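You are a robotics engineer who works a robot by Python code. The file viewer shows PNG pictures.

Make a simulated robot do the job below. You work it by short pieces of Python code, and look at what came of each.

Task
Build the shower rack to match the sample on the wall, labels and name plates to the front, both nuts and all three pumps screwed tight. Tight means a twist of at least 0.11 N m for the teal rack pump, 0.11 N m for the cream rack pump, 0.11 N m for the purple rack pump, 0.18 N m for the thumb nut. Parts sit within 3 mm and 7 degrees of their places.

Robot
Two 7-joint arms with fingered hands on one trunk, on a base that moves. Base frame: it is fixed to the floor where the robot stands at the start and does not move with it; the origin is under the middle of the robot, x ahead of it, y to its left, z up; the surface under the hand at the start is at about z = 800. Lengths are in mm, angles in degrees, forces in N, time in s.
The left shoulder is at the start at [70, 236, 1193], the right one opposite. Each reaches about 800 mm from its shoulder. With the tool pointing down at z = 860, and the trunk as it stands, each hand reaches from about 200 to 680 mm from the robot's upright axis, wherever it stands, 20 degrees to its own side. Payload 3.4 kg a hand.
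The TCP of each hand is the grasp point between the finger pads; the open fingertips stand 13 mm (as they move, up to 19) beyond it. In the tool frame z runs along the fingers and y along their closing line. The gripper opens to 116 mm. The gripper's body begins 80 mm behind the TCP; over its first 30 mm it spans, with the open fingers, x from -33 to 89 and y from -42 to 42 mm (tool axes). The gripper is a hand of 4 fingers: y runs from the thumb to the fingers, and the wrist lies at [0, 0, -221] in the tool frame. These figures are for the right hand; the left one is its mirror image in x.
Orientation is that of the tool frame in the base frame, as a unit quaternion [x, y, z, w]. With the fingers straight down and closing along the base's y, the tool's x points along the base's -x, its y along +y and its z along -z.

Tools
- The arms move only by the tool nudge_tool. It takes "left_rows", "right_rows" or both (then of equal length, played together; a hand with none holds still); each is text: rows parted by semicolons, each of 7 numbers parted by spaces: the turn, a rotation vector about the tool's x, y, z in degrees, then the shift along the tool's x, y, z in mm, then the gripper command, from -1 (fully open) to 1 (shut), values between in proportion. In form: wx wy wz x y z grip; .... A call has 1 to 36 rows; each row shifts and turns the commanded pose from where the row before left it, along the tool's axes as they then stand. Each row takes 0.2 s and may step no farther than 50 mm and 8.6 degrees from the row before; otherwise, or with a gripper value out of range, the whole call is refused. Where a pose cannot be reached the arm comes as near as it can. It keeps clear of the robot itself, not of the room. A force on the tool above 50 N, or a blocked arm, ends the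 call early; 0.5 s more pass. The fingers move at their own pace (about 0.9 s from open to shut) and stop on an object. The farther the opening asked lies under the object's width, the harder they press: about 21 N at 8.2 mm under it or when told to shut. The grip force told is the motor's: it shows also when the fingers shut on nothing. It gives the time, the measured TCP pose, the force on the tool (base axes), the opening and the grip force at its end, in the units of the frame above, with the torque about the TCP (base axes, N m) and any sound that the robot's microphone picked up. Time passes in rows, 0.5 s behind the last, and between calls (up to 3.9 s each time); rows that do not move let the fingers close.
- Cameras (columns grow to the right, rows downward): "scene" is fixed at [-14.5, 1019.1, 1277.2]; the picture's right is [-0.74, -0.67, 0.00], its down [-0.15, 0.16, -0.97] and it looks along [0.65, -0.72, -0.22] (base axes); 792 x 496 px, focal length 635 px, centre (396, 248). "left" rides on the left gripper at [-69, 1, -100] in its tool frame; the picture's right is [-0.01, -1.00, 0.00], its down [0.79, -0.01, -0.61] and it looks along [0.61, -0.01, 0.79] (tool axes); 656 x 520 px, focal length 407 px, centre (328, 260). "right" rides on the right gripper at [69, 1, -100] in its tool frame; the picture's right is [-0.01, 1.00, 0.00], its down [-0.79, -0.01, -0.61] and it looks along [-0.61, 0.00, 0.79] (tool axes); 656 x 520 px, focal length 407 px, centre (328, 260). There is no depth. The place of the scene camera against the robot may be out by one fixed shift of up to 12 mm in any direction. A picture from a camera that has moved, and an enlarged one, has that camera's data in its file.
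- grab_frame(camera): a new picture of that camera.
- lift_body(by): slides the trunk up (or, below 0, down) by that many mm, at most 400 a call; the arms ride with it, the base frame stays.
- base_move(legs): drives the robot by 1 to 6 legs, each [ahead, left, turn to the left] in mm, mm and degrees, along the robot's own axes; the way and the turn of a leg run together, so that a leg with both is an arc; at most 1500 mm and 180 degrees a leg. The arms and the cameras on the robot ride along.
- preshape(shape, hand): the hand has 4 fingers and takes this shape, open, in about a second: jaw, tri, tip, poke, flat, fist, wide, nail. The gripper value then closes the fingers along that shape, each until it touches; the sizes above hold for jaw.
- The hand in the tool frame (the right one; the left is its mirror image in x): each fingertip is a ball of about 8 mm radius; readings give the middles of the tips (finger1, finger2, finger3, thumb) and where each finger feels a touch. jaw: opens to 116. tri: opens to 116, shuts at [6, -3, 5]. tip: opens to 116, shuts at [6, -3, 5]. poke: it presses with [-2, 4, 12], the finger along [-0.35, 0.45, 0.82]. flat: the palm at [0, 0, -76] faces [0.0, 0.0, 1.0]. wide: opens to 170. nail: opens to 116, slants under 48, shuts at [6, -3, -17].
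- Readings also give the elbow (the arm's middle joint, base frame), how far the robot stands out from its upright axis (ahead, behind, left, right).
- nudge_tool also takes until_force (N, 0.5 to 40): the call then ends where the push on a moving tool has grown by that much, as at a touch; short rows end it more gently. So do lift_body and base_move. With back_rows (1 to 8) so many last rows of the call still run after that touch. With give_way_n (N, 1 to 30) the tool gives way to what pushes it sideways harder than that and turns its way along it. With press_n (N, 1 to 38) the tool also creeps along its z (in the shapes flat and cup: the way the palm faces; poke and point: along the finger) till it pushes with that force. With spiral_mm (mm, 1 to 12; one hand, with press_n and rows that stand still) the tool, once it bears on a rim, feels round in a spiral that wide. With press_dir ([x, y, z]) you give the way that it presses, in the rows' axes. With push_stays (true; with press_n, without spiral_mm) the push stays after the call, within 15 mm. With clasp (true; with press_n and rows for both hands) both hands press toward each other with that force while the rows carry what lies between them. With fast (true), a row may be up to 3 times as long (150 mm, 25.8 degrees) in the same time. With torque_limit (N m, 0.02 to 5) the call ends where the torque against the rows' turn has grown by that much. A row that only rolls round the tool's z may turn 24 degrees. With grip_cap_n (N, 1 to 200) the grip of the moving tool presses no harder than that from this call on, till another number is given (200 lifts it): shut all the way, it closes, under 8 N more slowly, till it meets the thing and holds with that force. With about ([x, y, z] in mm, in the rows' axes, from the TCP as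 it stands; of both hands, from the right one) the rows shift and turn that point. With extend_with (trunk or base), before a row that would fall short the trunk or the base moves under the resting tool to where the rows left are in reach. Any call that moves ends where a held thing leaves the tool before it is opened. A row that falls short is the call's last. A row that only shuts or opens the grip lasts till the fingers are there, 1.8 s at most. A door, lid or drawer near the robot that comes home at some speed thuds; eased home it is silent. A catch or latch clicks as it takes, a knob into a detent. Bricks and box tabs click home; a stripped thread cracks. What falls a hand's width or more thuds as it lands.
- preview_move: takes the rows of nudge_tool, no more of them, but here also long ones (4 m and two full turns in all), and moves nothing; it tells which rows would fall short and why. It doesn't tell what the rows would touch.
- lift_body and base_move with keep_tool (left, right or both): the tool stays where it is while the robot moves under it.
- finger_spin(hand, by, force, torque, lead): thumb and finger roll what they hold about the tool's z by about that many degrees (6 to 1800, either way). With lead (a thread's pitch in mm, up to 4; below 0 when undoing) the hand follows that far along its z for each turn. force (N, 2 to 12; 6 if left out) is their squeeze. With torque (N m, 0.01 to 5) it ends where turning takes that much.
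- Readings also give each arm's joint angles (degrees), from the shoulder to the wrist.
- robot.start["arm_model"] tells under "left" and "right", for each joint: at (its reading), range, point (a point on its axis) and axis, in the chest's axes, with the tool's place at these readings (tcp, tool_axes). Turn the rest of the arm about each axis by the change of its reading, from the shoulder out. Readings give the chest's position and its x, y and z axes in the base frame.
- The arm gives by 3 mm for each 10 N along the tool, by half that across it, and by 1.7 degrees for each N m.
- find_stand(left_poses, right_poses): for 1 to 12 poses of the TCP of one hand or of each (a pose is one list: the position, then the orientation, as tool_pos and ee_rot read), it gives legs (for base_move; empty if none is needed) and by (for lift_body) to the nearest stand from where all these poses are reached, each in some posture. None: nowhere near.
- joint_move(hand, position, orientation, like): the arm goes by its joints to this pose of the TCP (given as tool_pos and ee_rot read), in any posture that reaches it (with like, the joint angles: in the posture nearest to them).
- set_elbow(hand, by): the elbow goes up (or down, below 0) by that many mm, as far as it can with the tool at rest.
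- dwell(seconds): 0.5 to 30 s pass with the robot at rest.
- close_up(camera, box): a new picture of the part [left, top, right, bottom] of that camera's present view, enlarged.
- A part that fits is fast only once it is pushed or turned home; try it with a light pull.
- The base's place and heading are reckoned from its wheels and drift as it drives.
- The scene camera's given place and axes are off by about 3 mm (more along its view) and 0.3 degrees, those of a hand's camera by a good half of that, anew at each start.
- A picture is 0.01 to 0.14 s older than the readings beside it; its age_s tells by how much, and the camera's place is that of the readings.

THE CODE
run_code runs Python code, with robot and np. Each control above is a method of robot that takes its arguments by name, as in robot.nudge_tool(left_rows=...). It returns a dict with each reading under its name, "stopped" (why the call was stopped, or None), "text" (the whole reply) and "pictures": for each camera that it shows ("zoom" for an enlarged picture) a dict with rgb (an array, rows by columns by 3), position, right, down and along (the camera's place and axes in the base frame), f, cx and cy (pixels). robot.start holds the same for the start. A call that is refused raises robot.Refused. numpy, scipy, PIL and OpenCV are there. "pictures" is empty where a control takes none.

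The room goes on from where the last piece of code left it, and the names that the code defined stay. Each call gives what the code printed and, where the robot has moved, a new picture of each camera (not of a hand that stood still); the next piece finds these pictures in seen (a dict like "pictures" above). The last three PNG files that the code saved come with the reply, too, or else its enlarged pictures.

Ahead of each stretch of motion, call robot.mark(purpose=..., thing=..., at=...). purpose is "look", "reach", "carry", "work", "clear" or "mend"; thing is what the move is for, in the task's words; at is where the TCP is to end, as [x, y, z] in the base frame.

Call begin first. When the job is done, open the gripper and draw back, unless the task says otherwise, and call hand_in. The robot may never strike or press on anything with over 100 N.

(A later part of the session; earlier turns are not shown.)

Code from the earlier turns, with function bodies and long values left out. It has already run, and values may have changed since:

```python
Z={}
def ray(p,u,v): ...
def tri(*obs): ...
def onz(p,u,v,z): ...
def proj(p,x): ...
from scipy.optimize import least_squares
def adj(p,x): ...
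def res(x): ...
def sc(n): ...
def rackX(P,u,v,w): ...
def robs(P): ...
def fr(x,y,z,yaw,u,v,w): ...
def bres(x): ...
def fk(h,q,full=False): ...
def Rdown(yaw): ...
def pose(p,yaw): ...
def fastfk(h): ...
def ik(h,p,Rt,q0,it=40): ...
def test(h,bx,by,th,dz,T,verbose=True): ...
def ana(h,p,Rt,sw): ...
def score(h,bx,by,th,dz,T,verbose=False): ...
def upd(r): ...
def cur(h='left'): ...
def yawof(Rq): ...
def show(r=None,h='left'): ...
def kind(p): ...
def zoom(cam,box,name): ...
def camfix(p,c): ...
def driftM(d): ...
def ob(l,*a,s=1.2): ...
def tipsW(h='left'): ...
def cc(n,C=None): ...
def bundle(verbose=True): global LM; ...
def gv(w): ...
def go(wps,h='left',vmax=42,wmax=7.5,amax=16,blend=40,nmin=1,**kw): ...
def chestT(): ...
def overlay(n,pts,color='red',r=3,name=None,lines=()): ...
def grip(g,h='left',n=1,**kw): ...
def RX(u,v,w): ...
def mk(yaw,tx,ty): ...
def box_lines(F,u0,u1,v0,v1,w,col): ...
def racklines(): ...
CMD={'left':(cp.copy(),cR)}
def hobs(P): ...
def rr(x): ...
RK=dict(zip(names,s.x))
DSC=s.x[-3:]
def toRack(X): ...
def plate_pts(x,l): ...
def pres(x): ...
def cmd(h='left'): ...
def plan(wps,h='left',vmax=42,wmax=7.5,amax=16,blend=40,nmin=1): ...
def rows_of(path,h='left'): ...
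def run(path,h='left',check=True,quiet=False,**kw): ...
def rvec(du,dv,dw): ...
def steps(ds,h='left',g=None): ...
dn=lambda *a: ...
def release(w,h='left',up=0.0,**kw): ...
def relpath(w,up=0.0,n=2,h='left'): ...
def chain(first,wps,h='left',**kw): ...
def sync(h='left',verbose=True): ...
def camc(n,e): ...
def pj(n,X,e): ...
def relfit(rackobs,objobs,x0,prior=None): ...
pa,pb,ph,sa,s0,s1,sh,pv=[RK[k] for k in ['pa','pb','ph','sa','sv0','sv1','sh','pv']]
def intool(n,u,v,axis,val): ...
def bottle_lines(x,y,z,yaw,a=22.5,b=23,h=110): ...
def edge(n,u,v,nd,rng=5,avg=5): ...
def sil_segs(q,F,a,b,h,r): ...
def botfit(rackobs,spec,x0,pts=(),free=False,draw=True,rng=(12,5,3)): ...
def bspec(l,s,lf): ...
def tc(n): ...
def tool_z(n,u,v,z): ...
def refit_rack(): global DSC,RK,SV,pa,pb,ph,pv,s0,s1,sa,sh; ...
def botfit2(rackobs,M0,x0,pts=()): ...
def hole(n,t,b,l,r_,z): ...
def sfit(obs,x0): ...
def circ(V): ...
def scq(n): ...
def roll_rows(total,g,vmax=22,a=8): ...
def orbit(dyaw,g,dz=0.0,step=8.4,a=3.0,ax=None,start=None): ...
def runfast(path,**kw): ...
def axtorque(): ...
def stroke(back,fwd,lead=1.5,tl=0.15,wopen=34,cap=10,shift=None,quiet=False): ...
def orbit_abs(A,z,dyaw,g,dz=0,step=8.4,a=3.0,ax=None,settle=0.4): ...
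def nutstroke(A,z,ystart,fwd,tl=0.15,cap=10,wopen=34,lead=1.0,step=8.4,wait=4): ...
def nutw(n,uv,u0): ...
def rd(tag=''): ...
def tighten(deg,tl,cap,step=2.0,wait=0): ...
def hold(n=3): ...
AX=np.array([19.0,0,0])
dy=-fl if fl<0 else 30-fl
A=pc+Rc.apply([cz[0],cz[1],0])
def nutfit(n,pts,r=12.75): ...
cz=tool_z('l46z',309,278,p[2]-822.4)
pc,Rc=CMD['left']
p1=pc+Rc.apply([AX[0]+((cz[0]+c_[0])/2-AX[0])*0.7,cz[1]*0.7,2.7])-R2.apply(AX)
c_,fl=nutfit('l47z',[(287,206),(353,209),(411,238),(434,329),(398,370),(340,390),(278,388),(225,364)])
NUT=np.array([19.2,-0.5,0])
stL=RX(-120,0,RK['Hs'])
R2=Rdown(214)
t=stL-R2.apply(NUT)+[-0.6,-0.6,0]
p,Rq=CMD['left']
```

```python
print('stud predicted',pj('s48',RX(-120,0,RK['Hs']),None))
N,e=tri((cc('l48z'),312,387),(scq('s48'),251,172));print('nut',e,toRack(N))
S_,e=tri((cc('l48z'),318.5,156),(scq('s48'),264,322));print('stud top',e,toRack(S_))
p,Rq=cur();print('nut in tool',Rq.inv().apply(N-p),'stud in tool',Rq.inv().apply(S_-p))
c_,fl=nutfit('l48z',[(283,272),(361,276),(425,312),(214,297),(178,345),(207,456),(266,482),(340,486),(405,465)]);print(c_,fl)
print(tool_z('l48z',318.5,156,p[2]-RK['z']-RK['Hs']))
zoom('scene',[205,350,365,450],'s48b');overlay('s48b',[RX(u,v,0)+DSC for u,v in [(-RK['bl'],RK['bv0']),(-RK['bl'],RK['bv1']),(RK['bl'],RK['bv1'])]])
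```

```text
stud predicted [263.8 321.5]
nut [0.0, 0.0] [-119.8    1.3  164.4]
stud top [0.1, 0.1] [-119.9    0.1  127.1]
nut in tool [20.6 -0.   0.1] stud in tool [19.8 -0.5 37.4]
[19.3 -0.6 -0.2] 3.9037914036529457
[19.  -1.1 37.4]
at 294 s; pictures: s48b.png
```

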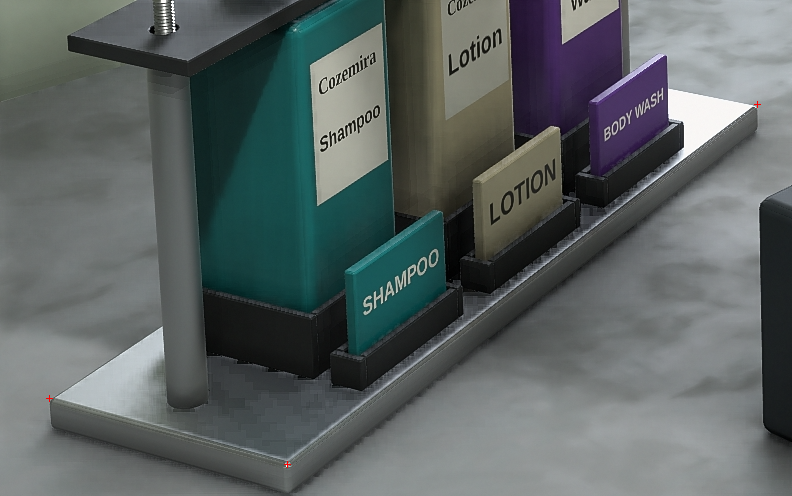

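```python
p,Rq=CMD['left'];p1=p+Rq.apply([-0.55,-0.5,0])
path=[(p1-[0,0,d],Rq,1.0) for d in np.cumsum([3,4,5,4,3,2,1.5,1.5,1.5,1.2,1,1,0.8,0.7])]
r=run(path,until_force=2.0)
zoom('left',[250,200,410,340],'l49z')
zoom('scene',[205,315,285,375],'s49')
```

```text
t=297.0 stop=None pos=[697.4 535.4 943.8] yaw=-145.92 tilt=(-0.26,-0.32) F=[-0.8, 0.1, -0.4] M=[-0.03, 0.0, 0.04] w=2.9 gf=9.8
  q [53.1, 91.8, -63.0, 61.6, -84.0, 82.0, 122.2] tips [[-19.2, 7.7, 4.6], [19.2, 16.6, 3.7], [19.0, -17.6, 4.8], [-18.1, -2.6, 4.8]] chest [74.3, 92.0, 1206.5]
  >> left_touch: [-, [18.3, 10.8, 3.0], [19.1, -12.7, 5.0], -] | left joints allow a turn about the tool's z of: [290.0, -50.0] | stops so far: 1
  cmd [697.  534.9 945.8] -146.0
at 297 s; pictures: scene, left, l49z.png, s49.png
```

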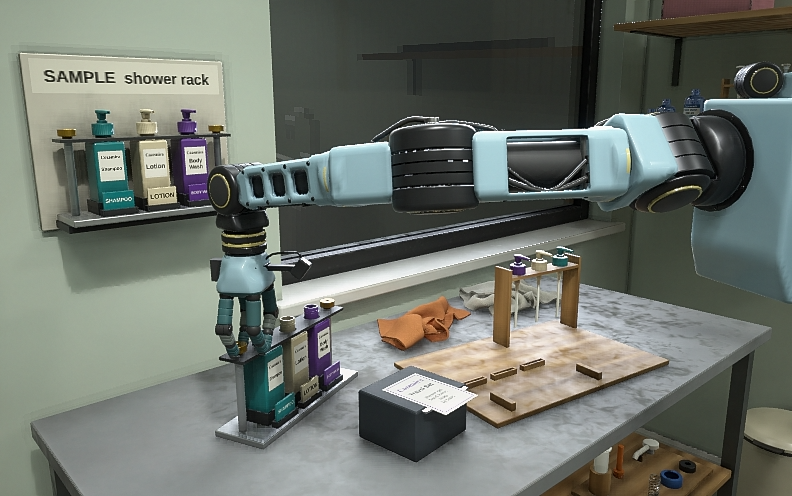

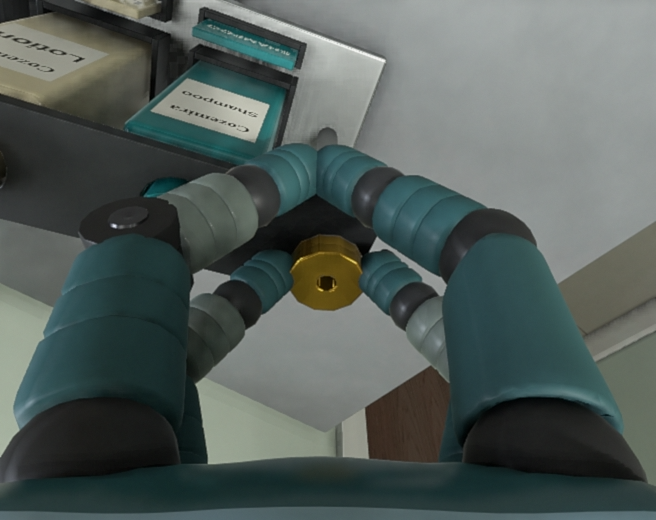

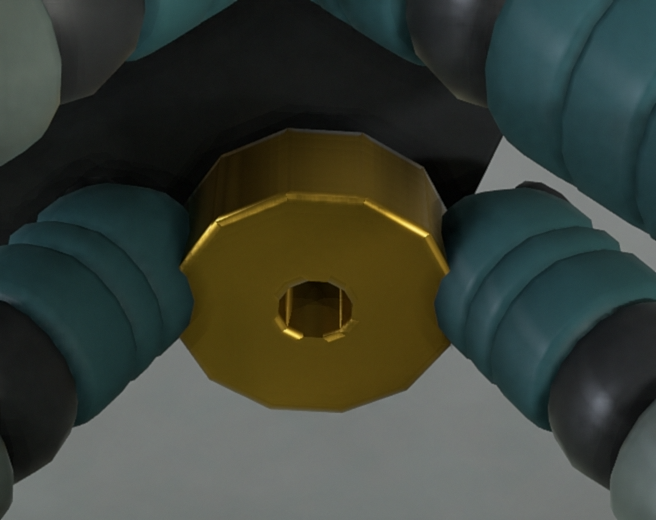

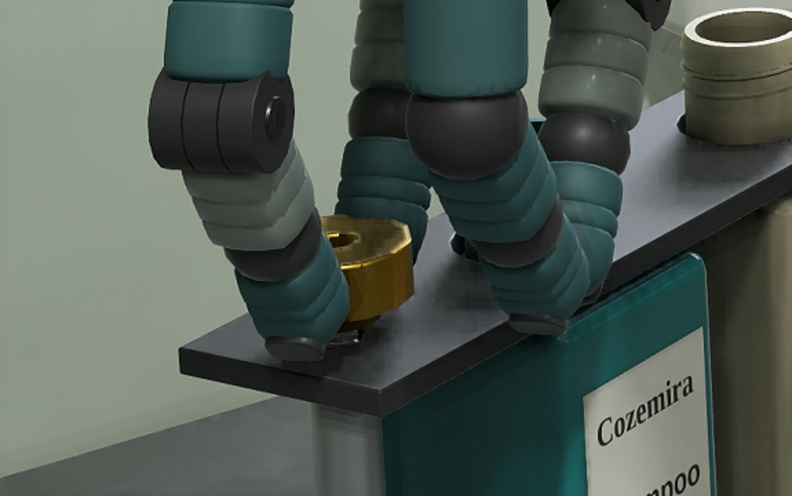

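```python
print(nutw('s49',(341,240),-120))
CMD['left']=sync();p,Rq=CMD['left'];AX=np.array([19.2,-0.3,0]);AL=(p+Rq.apply(AX))[:2];print(AL,RX(-120,0,0))
path=orbit_abs(AL,p[2],-210,1.0,dz=-0.6)
r=run(path,torque_limit=0.15,grip_cap_n=10);rd()
zoom('left',[250,200,410,340],'l50z')
zoom('scene',[205,315,285,375],'s50')
```

```text
[-119.3   -0.8  134.4]
sync [697.3 534.5 944.8] -145.99 [-0.3, -0.25] was [697.  534.9 945.8] -146.0 meas [697.4 535.4 943.8] 20
[713.1 545.5] [714.  546.5 810. ]
t=307.1 stop=None pos=[733.8 546.4 943.5] yaw=4.01 tilt=(0.11,0.12) F=[-1.6, 1.7, 0.3] M=[0.02, 0.0, -0.02] w=2.7 gf=10.2
  q [58.0, 78.9, -54.9, 41.6, -96.7, 87.7, -96.4] tips [[-19.2, 7.7, 4.6], [18.5, 17.9, 5.0], [19.6, -17.3, 3.3], [-18.1, -2.6, 4.8]] chest [74.2, 92.1, 1206.5]
  >> left_touch: [-, [18.2, 13.8, 5.1], [18.1, -12.1, 3.8], -] | left joints allow a turn about the tool's z of: [70.0, -260.0] | stops so far: 1
  cmd [732.2 547.1 944.2] 4.01
 t=307.1 z=943.5 yaw=4.0 F=[-1.6  1.7  0.3] Mz=-0.02 axis torque=0.015 gf=10.2 tips=[[-19.2, 7.7, 4.6], [18.5, 17.9, 5.0], [19.6, -17.3, 3.3], [-18.1, -2.6, 4.8]] stop=None
at 307 s; pictures: scene, left, l50z.png, s50.png
```

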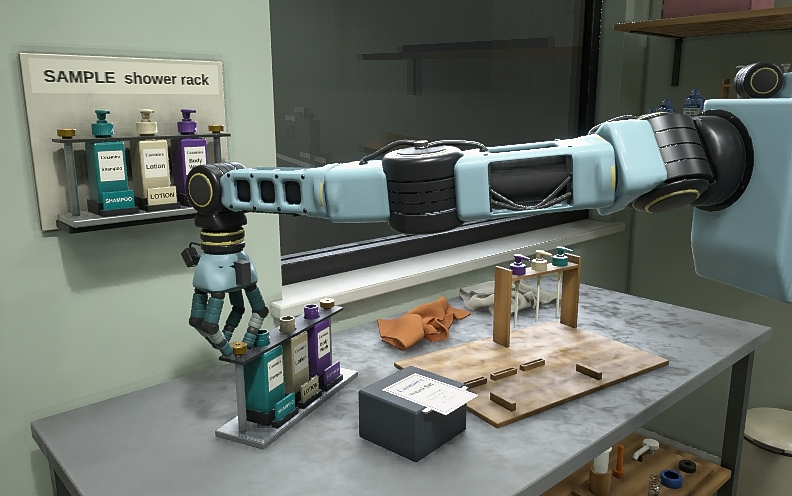

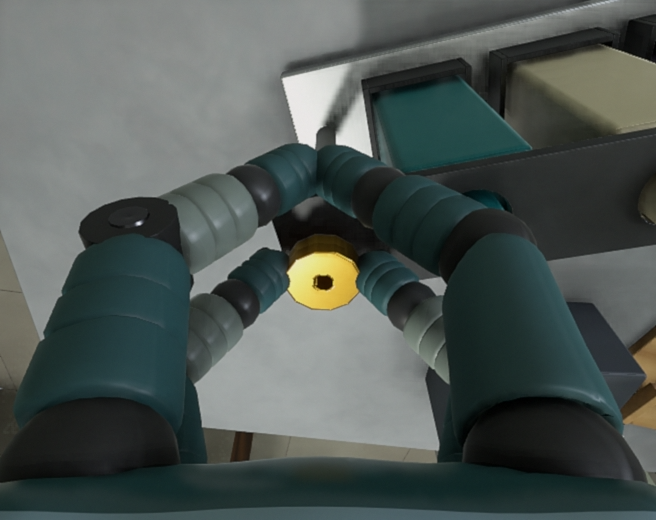

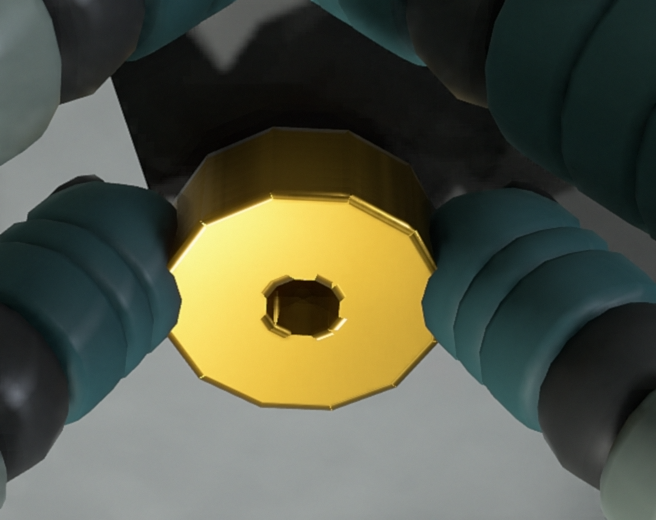

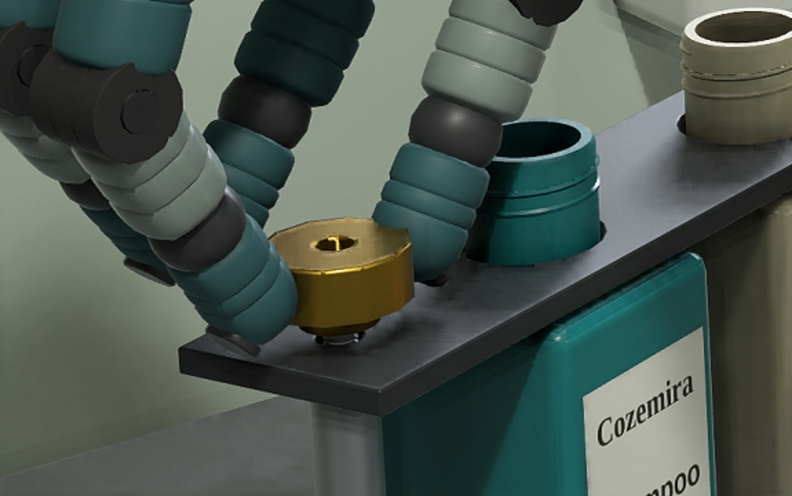

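```python
print(nutw('s50',(336,244),-120))
AL=AL+[-0.1,0.4];z=944.3
for i in range(5):
    r=nutstroke(AL,z,214,210,wait=5);z-=0.52
    if r is None or r['stopped']: break
zoom('left',[250,200,410,340],'l51z')
zoom('scene',[205,315,285,375],'s51')
```

```text
[-119.9   -0.1  133.7]
t=324.6 z=943.7 yaw=3.9 F=[-0.9, -0.4, -1.7] M=[0.0, -0.01, 0.03] gf=9.5 touch=[None, [17.4, 12.9, 4.8], [20.1, -12.6, 4.6], None] stop=None
t=337.9 z=943.6 yaw=3.8 F=[-2.0, 1.6, -0.7] M=[0.01, 0.0, -0.03] gf=10.2 touch=[None, [19.2, 12.8, 4.5], [18.1, -11.8, 4.4], None] stop=None
t=354.6 z=942.7 yaw=4.4 F=[0.6, -0.9, -1.9] M=[0.0, -0.05, 0.04] gf=10.8 touch=[None, [17.7, 12.3, 3.5], [19.5, -12.4, 3.9], None] stop=None
t=371.2 z=941.6 yaw=4.2 F=[-2.0, 0.6, -0.3] M=[0.02, 0.03, 0.03] gf=10.1 touch=[None, [18.8, 13.2, 4.9], [17.8, -12.0, 4.1], None] stop=None
t=385.0 z=942.4 yaw=4.2 F=[1.4, -1.0, 0.1] M=[0.0, -0.04, 0.06] gf=10.4 touch=[None, [18.3, 13.3, 2.8], [18.9, -12.3, 5.4], None] stop=None
at 385 s; pictures: scene, l51z.png, s51.png
```

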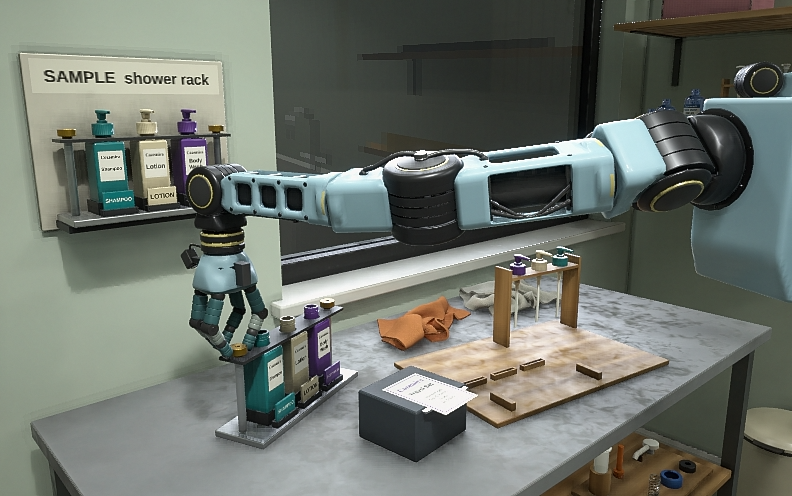

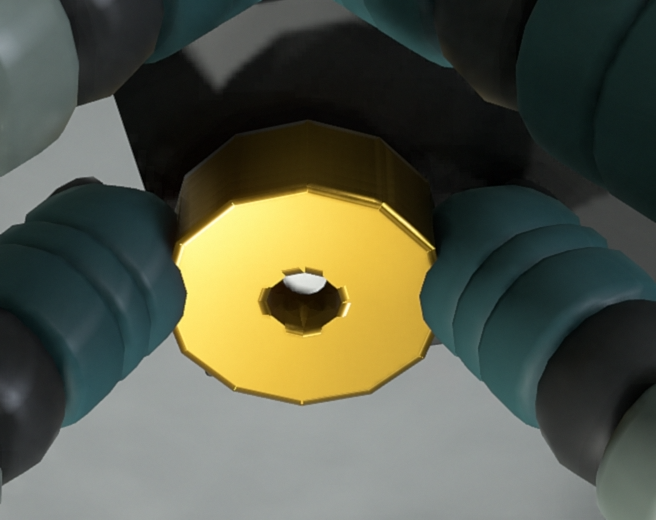

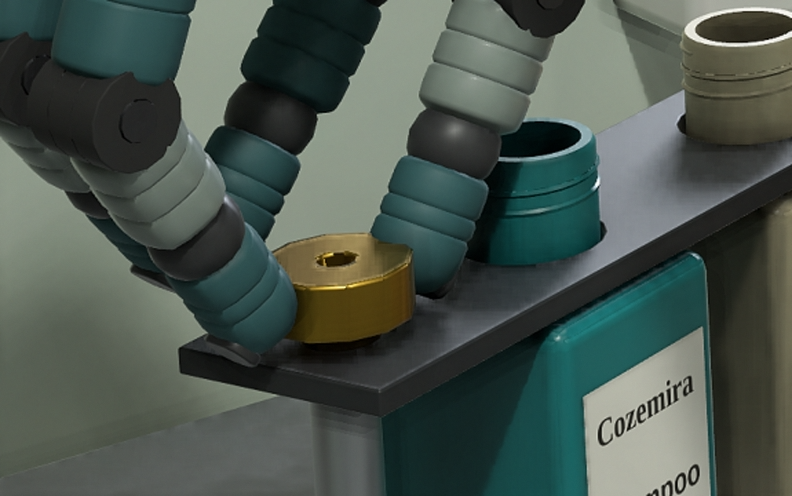

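```python
print(nutw('s51',(337,259.5),-120))
c_,fl=nutfit('l51z',[(307,187),(382,203),(435,250),(425,357),(372,392),(302,404),(234,390),(184,353),(177,245),(232,202)]);print(c_,fl)
ys=4.2+180+((-fl)%30);print(ys)
r=nutstroke(AL,941.0,ys,ys-2,wait=5,tl=0.13);rd()
zoom('left',[250,200,410,340],'l52z')
zoom('scene',[205,315,285,375],'s52')
```

```text
[-119.9   -0.1  130.9]
[19.4  0.1  1.2] -14.266876942330939
198.46687694233094
t=401.2 z=941.2 yaw=1.9 F=[-0.5, 3.1, -1.9] M=[0.03, -0.02, 0.0] gf=9.9 touch=[None, [19.5, 12.2, 4.0], [18.1, -11.3, 4.0], None] stop=None
 t=401.2 z=941.2 yaw=1.9 F=[-0.5  3.1 -1.9] Mz=0.0 axis torque=0.060 gf=9.9 tips=[[-18.6, 6.4, 4.5], [19.3, 17.6, 4.0], [18.8, -17.1, 3.9], [-18.5, -3.3, 3.7]] stop=None
at 401 s; pictures: scene, l52z.png, s52.png
```

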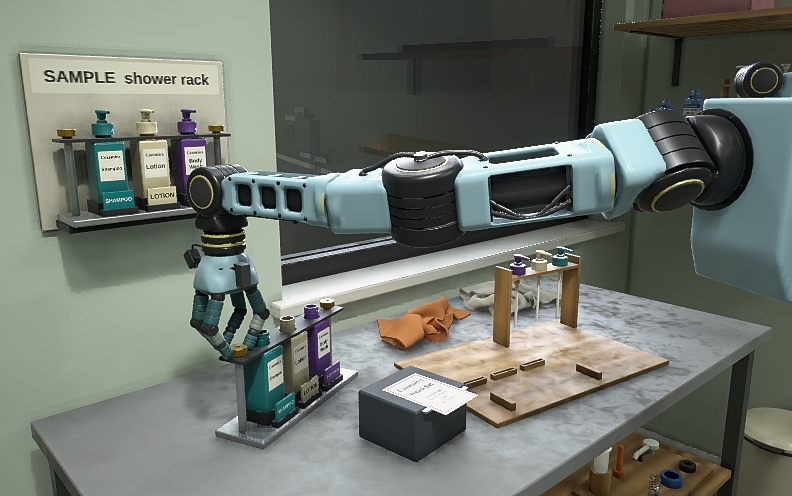

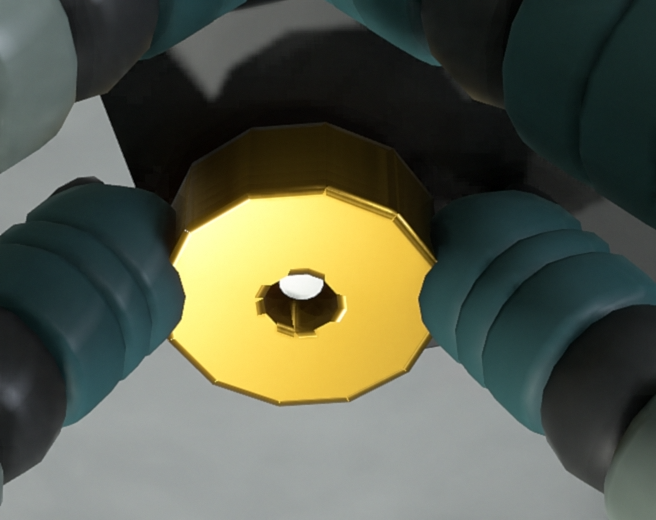

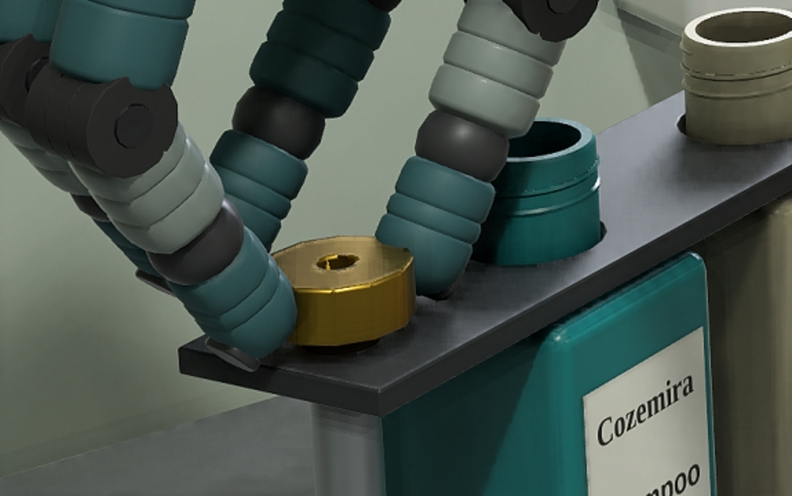

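```python
print(nutw('s52',(338,262.5),-120))
c_,fl=nutfit('l52z',[(326,187),(397,213),(436,260),(409,373),(350,402),(279,405),(215,383),(171,339),(187,231),(248,196)]);print(c_,fl)
ys=1.9+150-fl;print(ys)
r=nutstroke(AL,941.0,ys,130,wait=5,tl=0.17,cap=20,step=4.5);rd()
zoom('left',[250,200,410,340],'l53z')
zoom('scene',[205,315,285,375],'s53')
```

```text
[-119.8   -0.2  130.3]
[18.8  0.3  0.4] -5.921299332191083
157.82129933219107
t=416.7 z=939.7 yaw=67.2 F=[1.0, 1.1, -0.4] M=[-0.02, -0.01, 0.12] gf=20.4 touch=[None, [17.4, 12.1, 3.8], [18.9, -11.9, 3.5], None] stop=stopped in row 27 (left hand): the torque grew by the amount asked; the commanded pose is now the measured one
 t=416.7 z=939.7 yaw=67.2 F=[ 1.   1.1 -0.4] Mz=0.12 axis torque=0.110 gf=20.4 tips=[[-19.5, 6.0, 5.3], [19.2, 17.8, 4.4], [19.1, -16.8, 4.0], [-18.1, -4.2, 3.9]] stop=stopped in row 27 (left hand): the torque grew by the amount asked; the commanded pose is now the measured one
at 417 s; pictures: scene, left, l53z.png, s53.png
```

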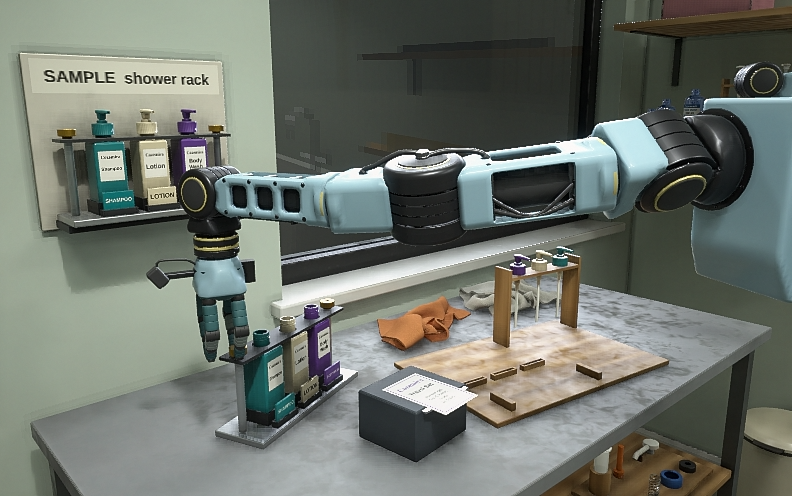

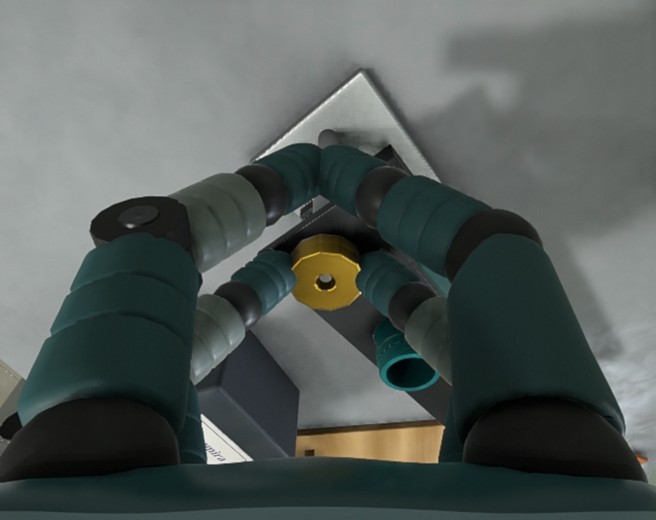

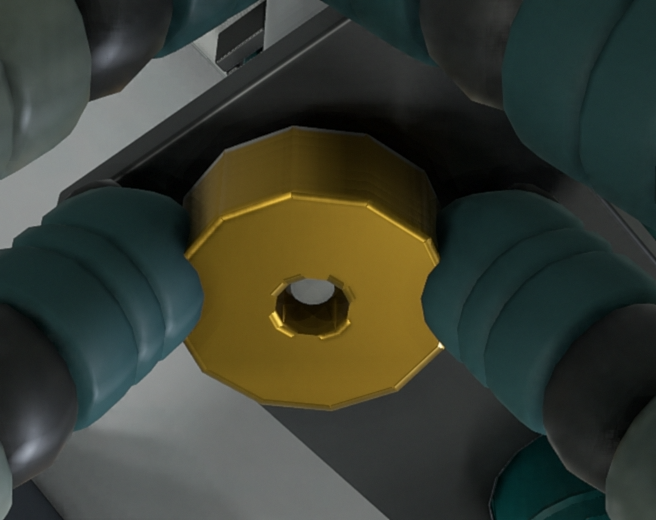

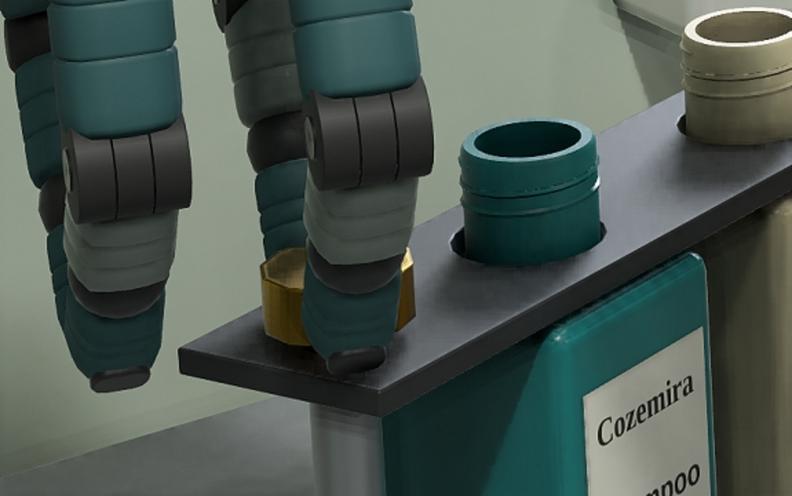

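```python
tq=tighten(16,0.16,20,step=2.5)
hold(2)
zoom('left',[250,200,410,340],'l54z')
```

```text
t=418.9 z=941.6 yaw=50.8 F=[-0.3  0.1  0.4] Mz=0.27 axis torque=0.276 gf=20.0 tips=[[-19.5, 6.0, 5.3], [19.2, 17.8, 4.4], [19.1, -16.8, 4.0], [-18.1, -4.2, 3.9]] stop=None
 t=419.4 z=941.6 yaw=51.0 F=[-0.8 -0.3  0.2] Mz=0.24 axis torque=0.247 gf=20.3 tips=[[-19.5, 6.0, 5.3], [19.2, 17.8, 4.4], [19.1, -16.8, 4.0], [-18.1, -4.2, 3.9]] stop=None
 t=419.9 z=941.6 yaw=51.0 F=[-0.3 -0.6  0.2] Mz=0.21 axis torque=0.208 gf=19.7 tips=[[-19.5, 6.0, 5.3], [19.2, 17.8, 4.4], [19.1, -16.8, 4.0], [-18.1, -4.2, 3.9]] stop=None
mean 0.22739680837289533
at 420 s; pictures: scene, left, l54z.png
```

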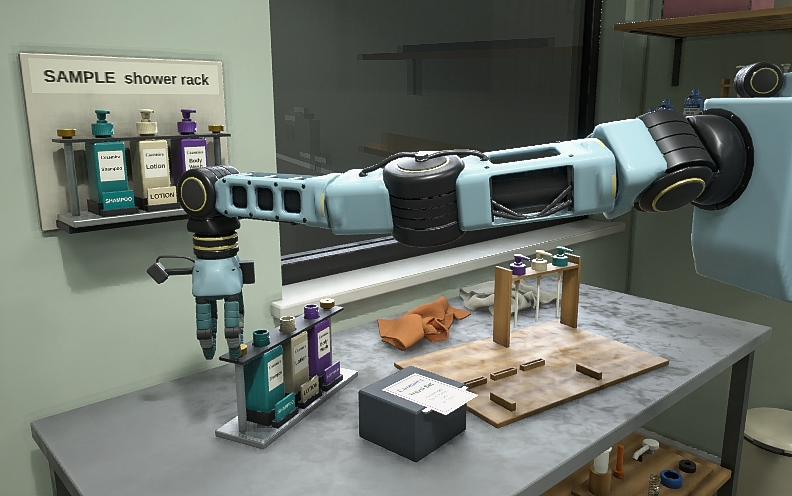

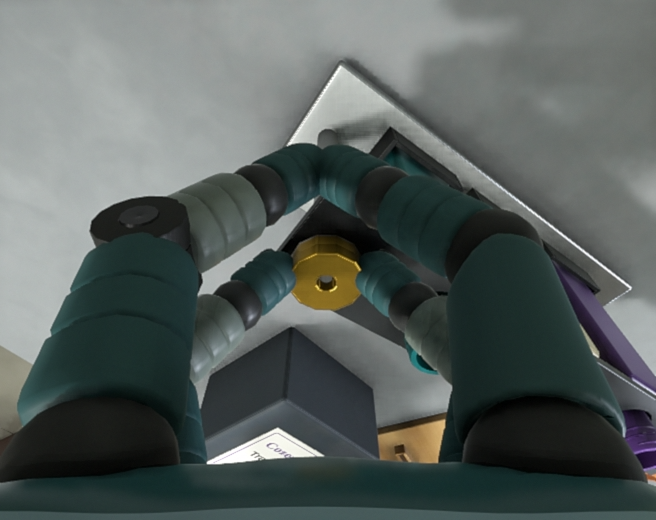

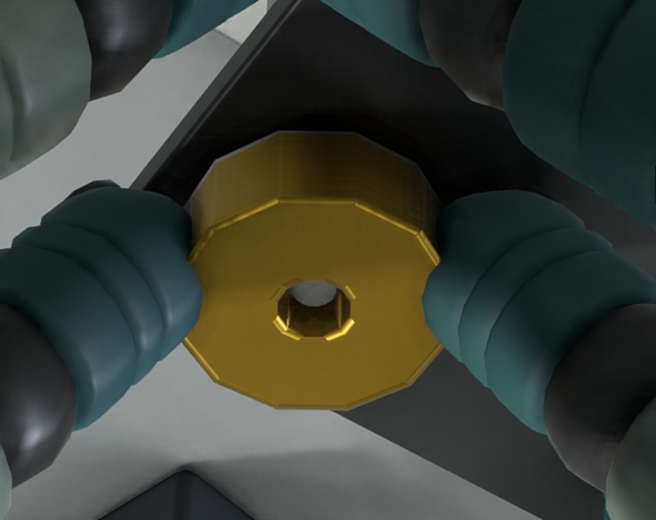

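```python
tq=tighten(4,0.1,20,step=2.0)
hold(1)
zoom('left',[250,200,410,340],'l55z')
zoom('scene',[290,275,370,335],'s55')
zoom('scene',[495,235,585,300],'s55p')
```

```text
t=421.0 z=940.9 yaw=47.4 F=[1.5 0.1 0.1] Mz=0.26 axis torque=0.239 gf=19.7 tips=[[-19.5, 6.0, 5.3], [19.2, 17.8, 4.4], [18.7, -18.6, 4.3], [-18.1, -4.2, 3.9]] stop=None
 t=421.5 z=940.9 yaw=47.4 F=[ 1.4 -0.   0.6] Mz=0.32 axis torque=0.299 gf=19.8 tips=[[-19.5, 6.0, 5.3], [19.2, 17.8, 4.4], [18.7, -18.6, 4.3], [-18.1, -4.2, 3.9]] stop=None
mean 0.29910359884397225
at 421 s; pictures: scene, left, l55z.png, s55.png, s55p.png
```

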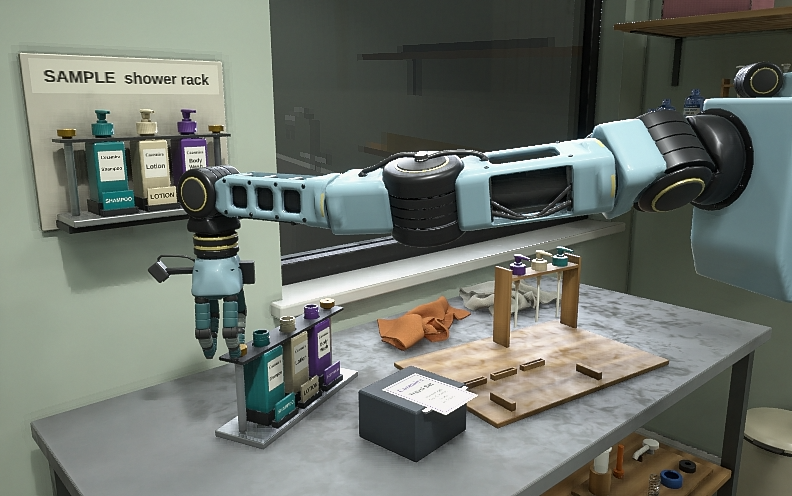

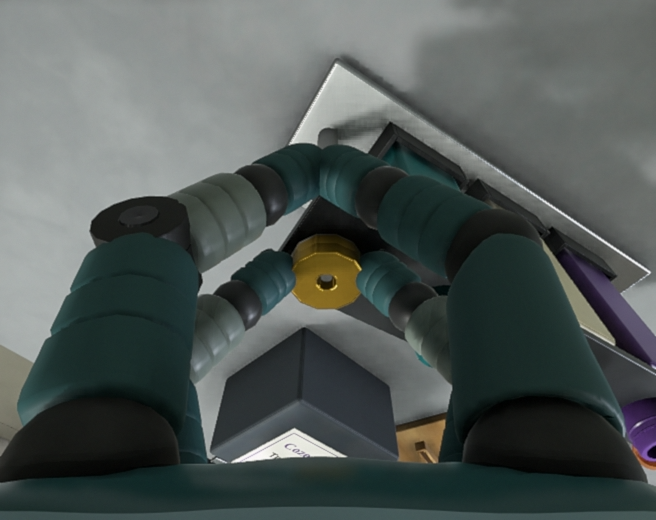

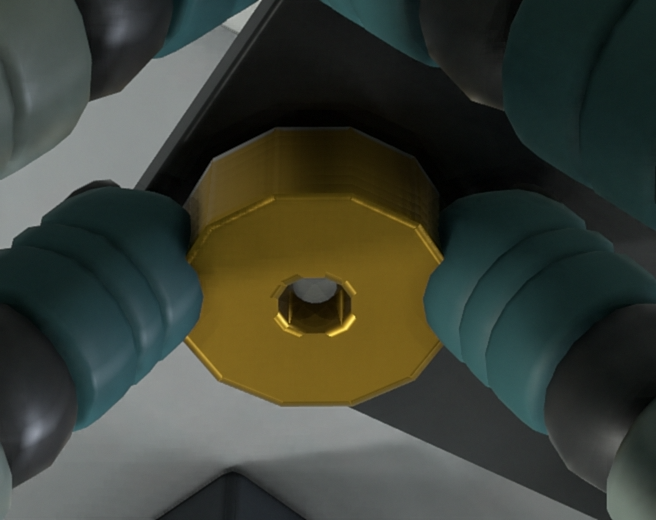

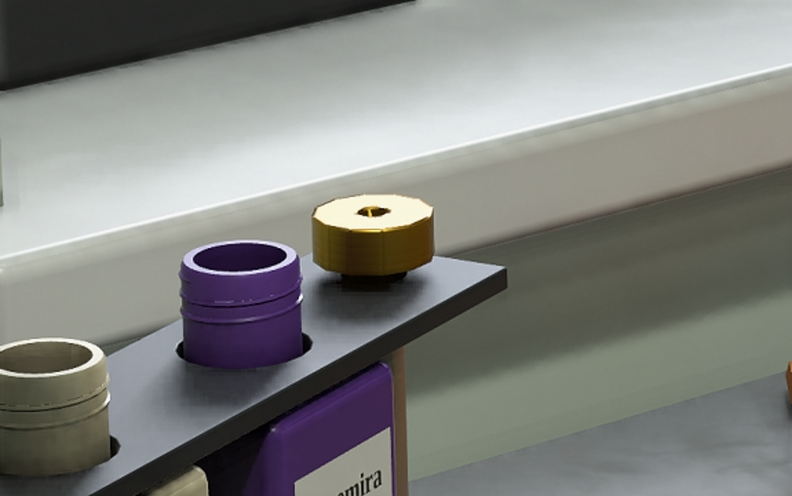

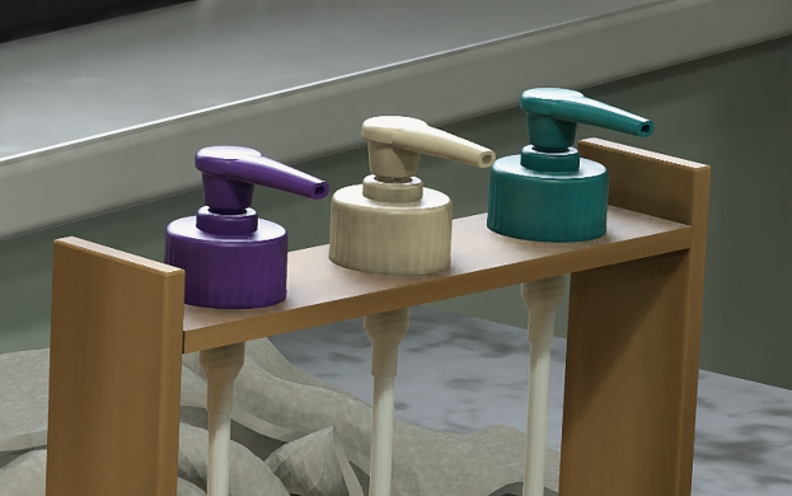

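```python
CMD['left']=sync();p,Rq=CMD['left']
robot.mark(purpose='clear',thing='second thumb nut',at=[p[0],p[1],p[2]+85])
run(relpath(38,up=0.5),check=False,quiet=True)
r=upd(robot.lift_body(by=85));CMD['left']=sync()
pumpC=np.array([598.3,-90.2]);p,Rq=CMD['left']
robot.mark(purpose='reach',thing='cream pump',at=[598.3,-90.2,964])
go([([pumpC[0]+5,pumpC[1]+40,1030],76,gv(44)),([pumpC[0],pumpC[1],1005],None)],blend=30)
Z['l56']=dict(robot.grab_frame(camera='left')['pictures']['left'],cam='left')
zoom('left',[200,100,440,300],'l56z')
zoom('scene',[495,225,585,300],'s56')
```

```text
sync [725.6 560.8 940.9] 46.67 [-0.03, -0.02] was [725.9 560.7 940.9] 46.78 meas [725.2 560.9 940.9] 16
sync [ 725.3  561.  1026.8] 46.87 [0.08, 0.0] was [725.6 560.8 941.4] 46.67 meas [ 726.4  561.5 1025.9] 16
t=429.7 stop=None pos=[ 595.1  -91.5 1003.2] yaw=75.62 tilt=(0.02,0.16) F=[-0.1, -0.3, -0.3] M=[0.03, -0.02, -0.01] w=44.5 gf=0.0
  q [65.5, 17.5, -63.9, 72.0, -118.2, 98.8, 61.3] tips [[-19.3, 29.8, 5.3], [19.2, 29.5, 4.5], [19.3, -29.7, 4.0], [-18.1, -29.5, 3.5]] chest [73.0, 91.0, 1292.6]
  >> left joints allow a turn about the tool's z of: [230.0, -130.0] | stops so far: 1
  cmd [ 598.3  -90.2 1005. ] 76.0
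at 430 s; pictures: scene, right, left, l56z.png, s56.png
```

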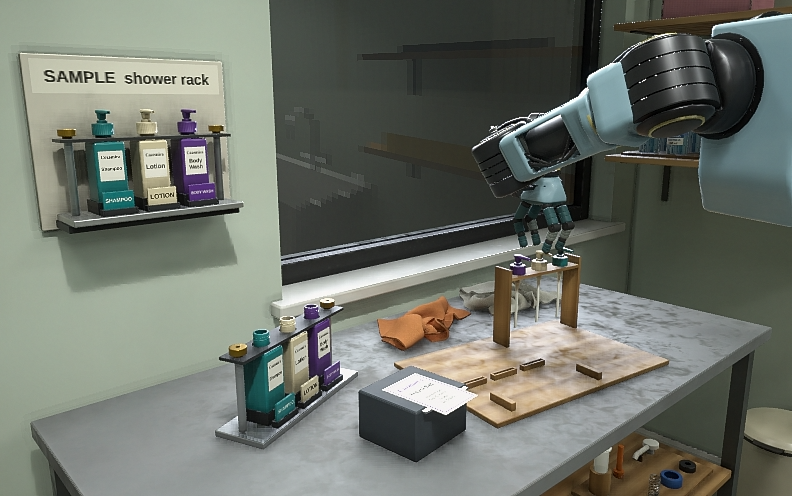

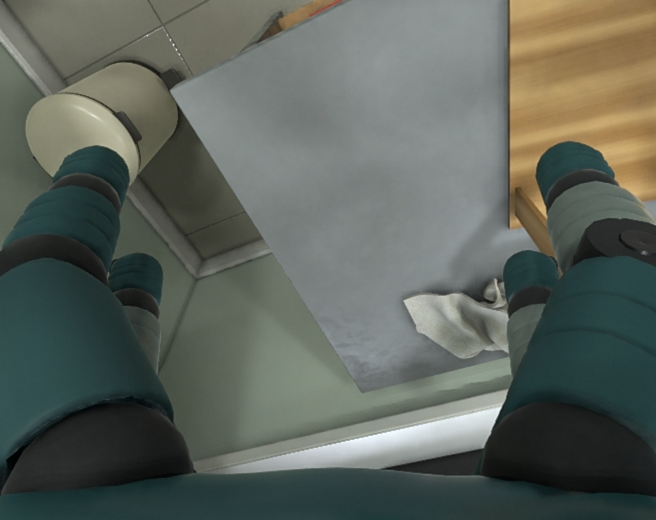

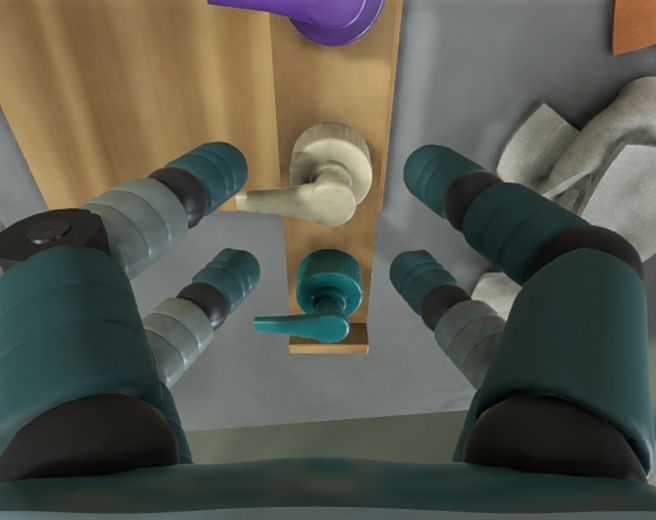

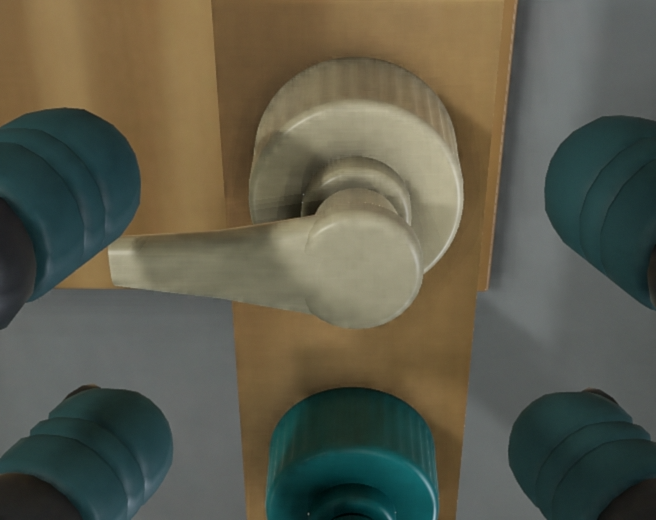

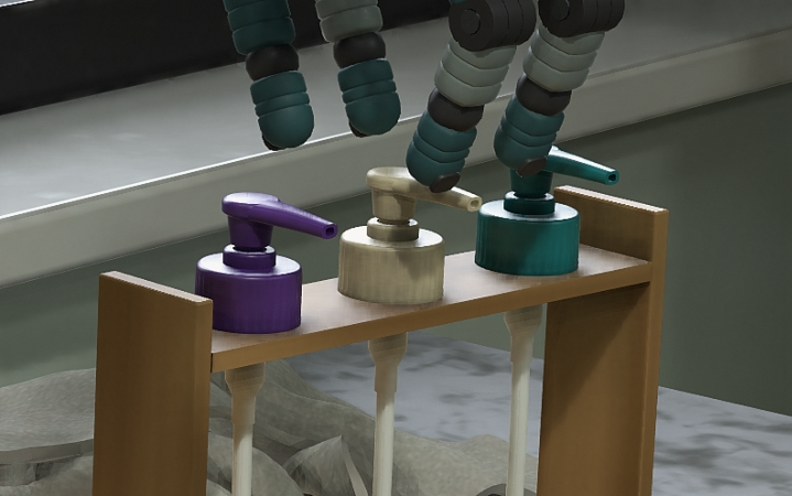

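```python
p,Rq=cur()
X,e=tri((cc('l56z'),356.5,196),(cc('s56'),392,238));print('collar top centre',X,e,Rq.inv().apply(X-p))
X,e=tri((cc('l56z'),364,270),(cc('s56'),390,172));print('head top',X,e)
X,e=tri((cc('l56z'),110,263),(cc('s56'),474,204));print('nozzle',X,e,Rq.inv().apply(X-p))
for z in [37,38,39]:
    V=np.array([tool_z('l56z',u,v,z)[:2] for u,v in [(249,200),(464,192),(357,101),(425,272),(283,131),(440,136),(252,220)]]);print(z,circ(V))
print('bottom near edge',[tool_z('l56z',355,58,z) for z in (54,55,56)])
print('shelf edges',tool_z('l56z',222,200,55.2),tool_z('l56z',483,200,55.2))
```

```text
collar top centre [598.  -90.4 964.8] [0.6, 0.6] [-1.7 -2.5 38.4]
head top [599.2 -90.7 985.4] [0.0, 0.0]
nozzle [566.5 -83.4 982. ] [0.2, 0.2] [-0.7 29.7 21.2]
37 [-0.2 -2.3 15.2]
38 [ 0.3 -2.3 15.3]
39 [ 0.7 -2.3 15.5]
bottom near edge [array([-15.5,  -1.9,  54. ]), array([-15.1,  -1.9,  55. ]), array([-14.8,  -1.9,  56. ])]
shelf edges [ 8.1 19.3 55.2] [  7.7 -22.9  55.2]
at 430 s; pictures: none, as the robot has not moved
```

```python
pc,Rc=CMD['left'];p1=pc+Rc.apply([0.0,-2.3,0]);p2=p1-[0,0,p[2]-962.5]
path=plan([(p1-[0,0,8],None),(p2,None,gv(36))],blend=5,vmax=25)
run(path,quiet=True)
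zoom('left',[200,130,440,330],'l57z')
r=grip(1.0,n=4,grip_cap_n=10)
zoom('left',[200,130,440,330],'l58z')
zoom('scene',[495,225,585,300],'s58')
```

```text
t=433.0 stop=None pos=[598.6 -91.2 963.5] yaw=75.71 tilt=(0.11,0.23) F=[-0.3, -0.3, 0.3] M=[0.04, 0.02, 0.0] w=8.4 gf=7.4
  q [62.9, 16.5, -65.9, 68.2, -120.0, 93.8, 59.5] tips [[-18.3, 8.4, 3.0], [18.8, 9.4, 3.0], [18.4, -10.5, 4.6], [-19.4, -9.4, 2.8]] chest [73.0, 90.9, 1292.6]
  >> left_mean force: [-0.1, 0.01, 0.11] | left_touch: [[-13.7, 6.2, 3.0], [13.1, 6.8, 3.3], [14.3, -6.7, 3.9], [-13.6, -6.6, 3.5]] | right_mean force: [0.06, -0.28, 0.11] | left joints allow a turn about the tool's z of: [230.0, -120.0] | stops so far: 1
at 433 s; pictures: scene, left, l57z.png, l58z.png, s58.png
```

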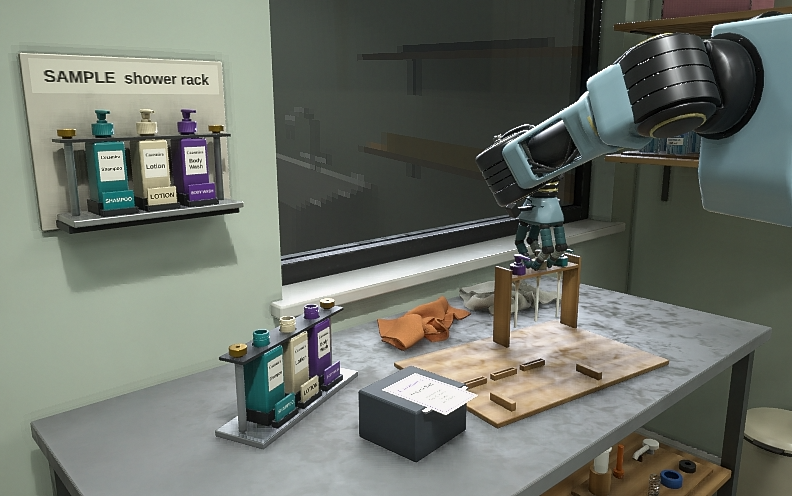

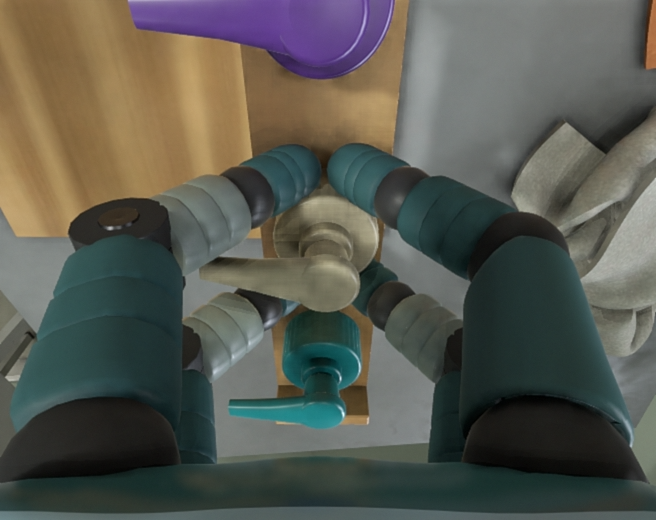

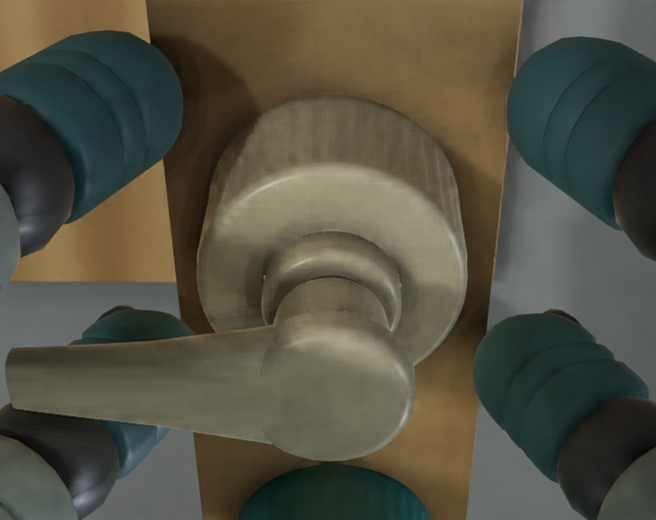

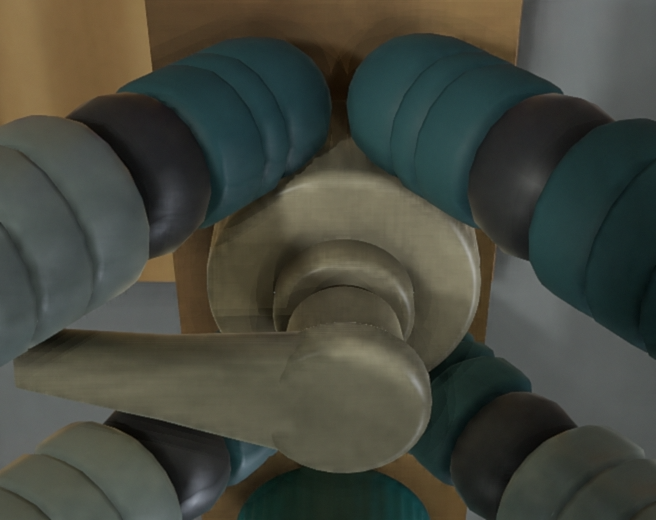

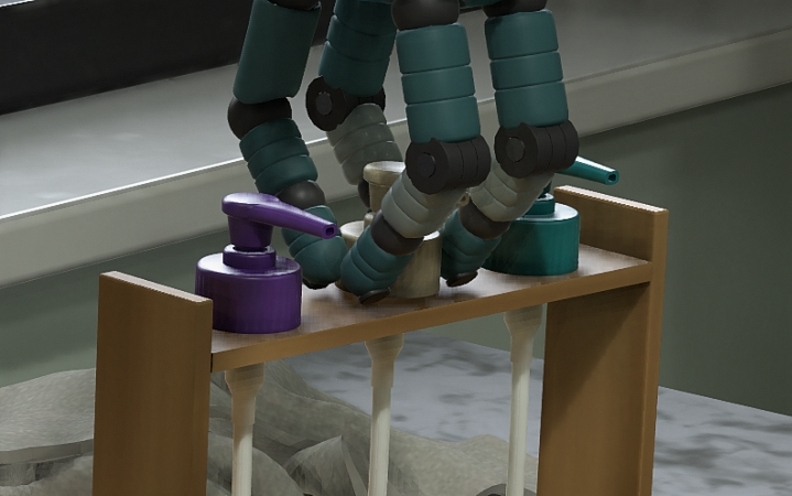

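```python
p,Rq=CMD['left'];t=RX(0,pv,0)+[-0.5,-0.5,0]
robot.mark(purpose='carry',thing='cream pump',at=[t[0],t[1],956])
go([(p+[0,0,150],None),([p[0]+5,p[1]+90,1128],100),([t[0]-10,t[1]-30,1110],232),([t[0],t[1],1084],238)],blend=20,vmax=42,wmax=8.2,amax=12)
Z['l59']=dict(robot.grab_frame(camera='left')['pictures']['left'],cam='left')
zoom('left',[250,40,410,170],'l59z')
zoom('scene',[235,200,345,350],'s59')
zoom('scene',[255,295,321,340],'s59b')
```

```text
t=439.8 stop=None pos=[ 747.4  429.8 1083.3] yaw=-122.20 tilt=(0.00,0.00) F=[-1.5, -0.3, 0.2] M=[0.01, 0.0, 0.02] w=7.9 gf=9.7
  q [72.4, 78.4, -65.0, 61.6, -96.8, 95.1, 158.5] tips [[-19.2, 8.4, 3.1], [19.0, 8.0, 2.3], [19.2, -9.5, 4.5], [-18.9, -8.0, 2.6]] chest [73.6, 92.6, 1295.1]
  >> left_touch: [[-13.8, 5.6, 3.2], [14.0, 5.7, 2.6], [15.0, -5.6, 3.2], [-14.3, -6.0, 2.4]] | left joints allow a turn about the tool's z of: [330.0, -10.0] | stops so far: 1
  cmd [ 747.4  430.9 1084. ] -122.0
at 440 s; pictures: scene, left, l59z.png, s59.png, s59b.png
```

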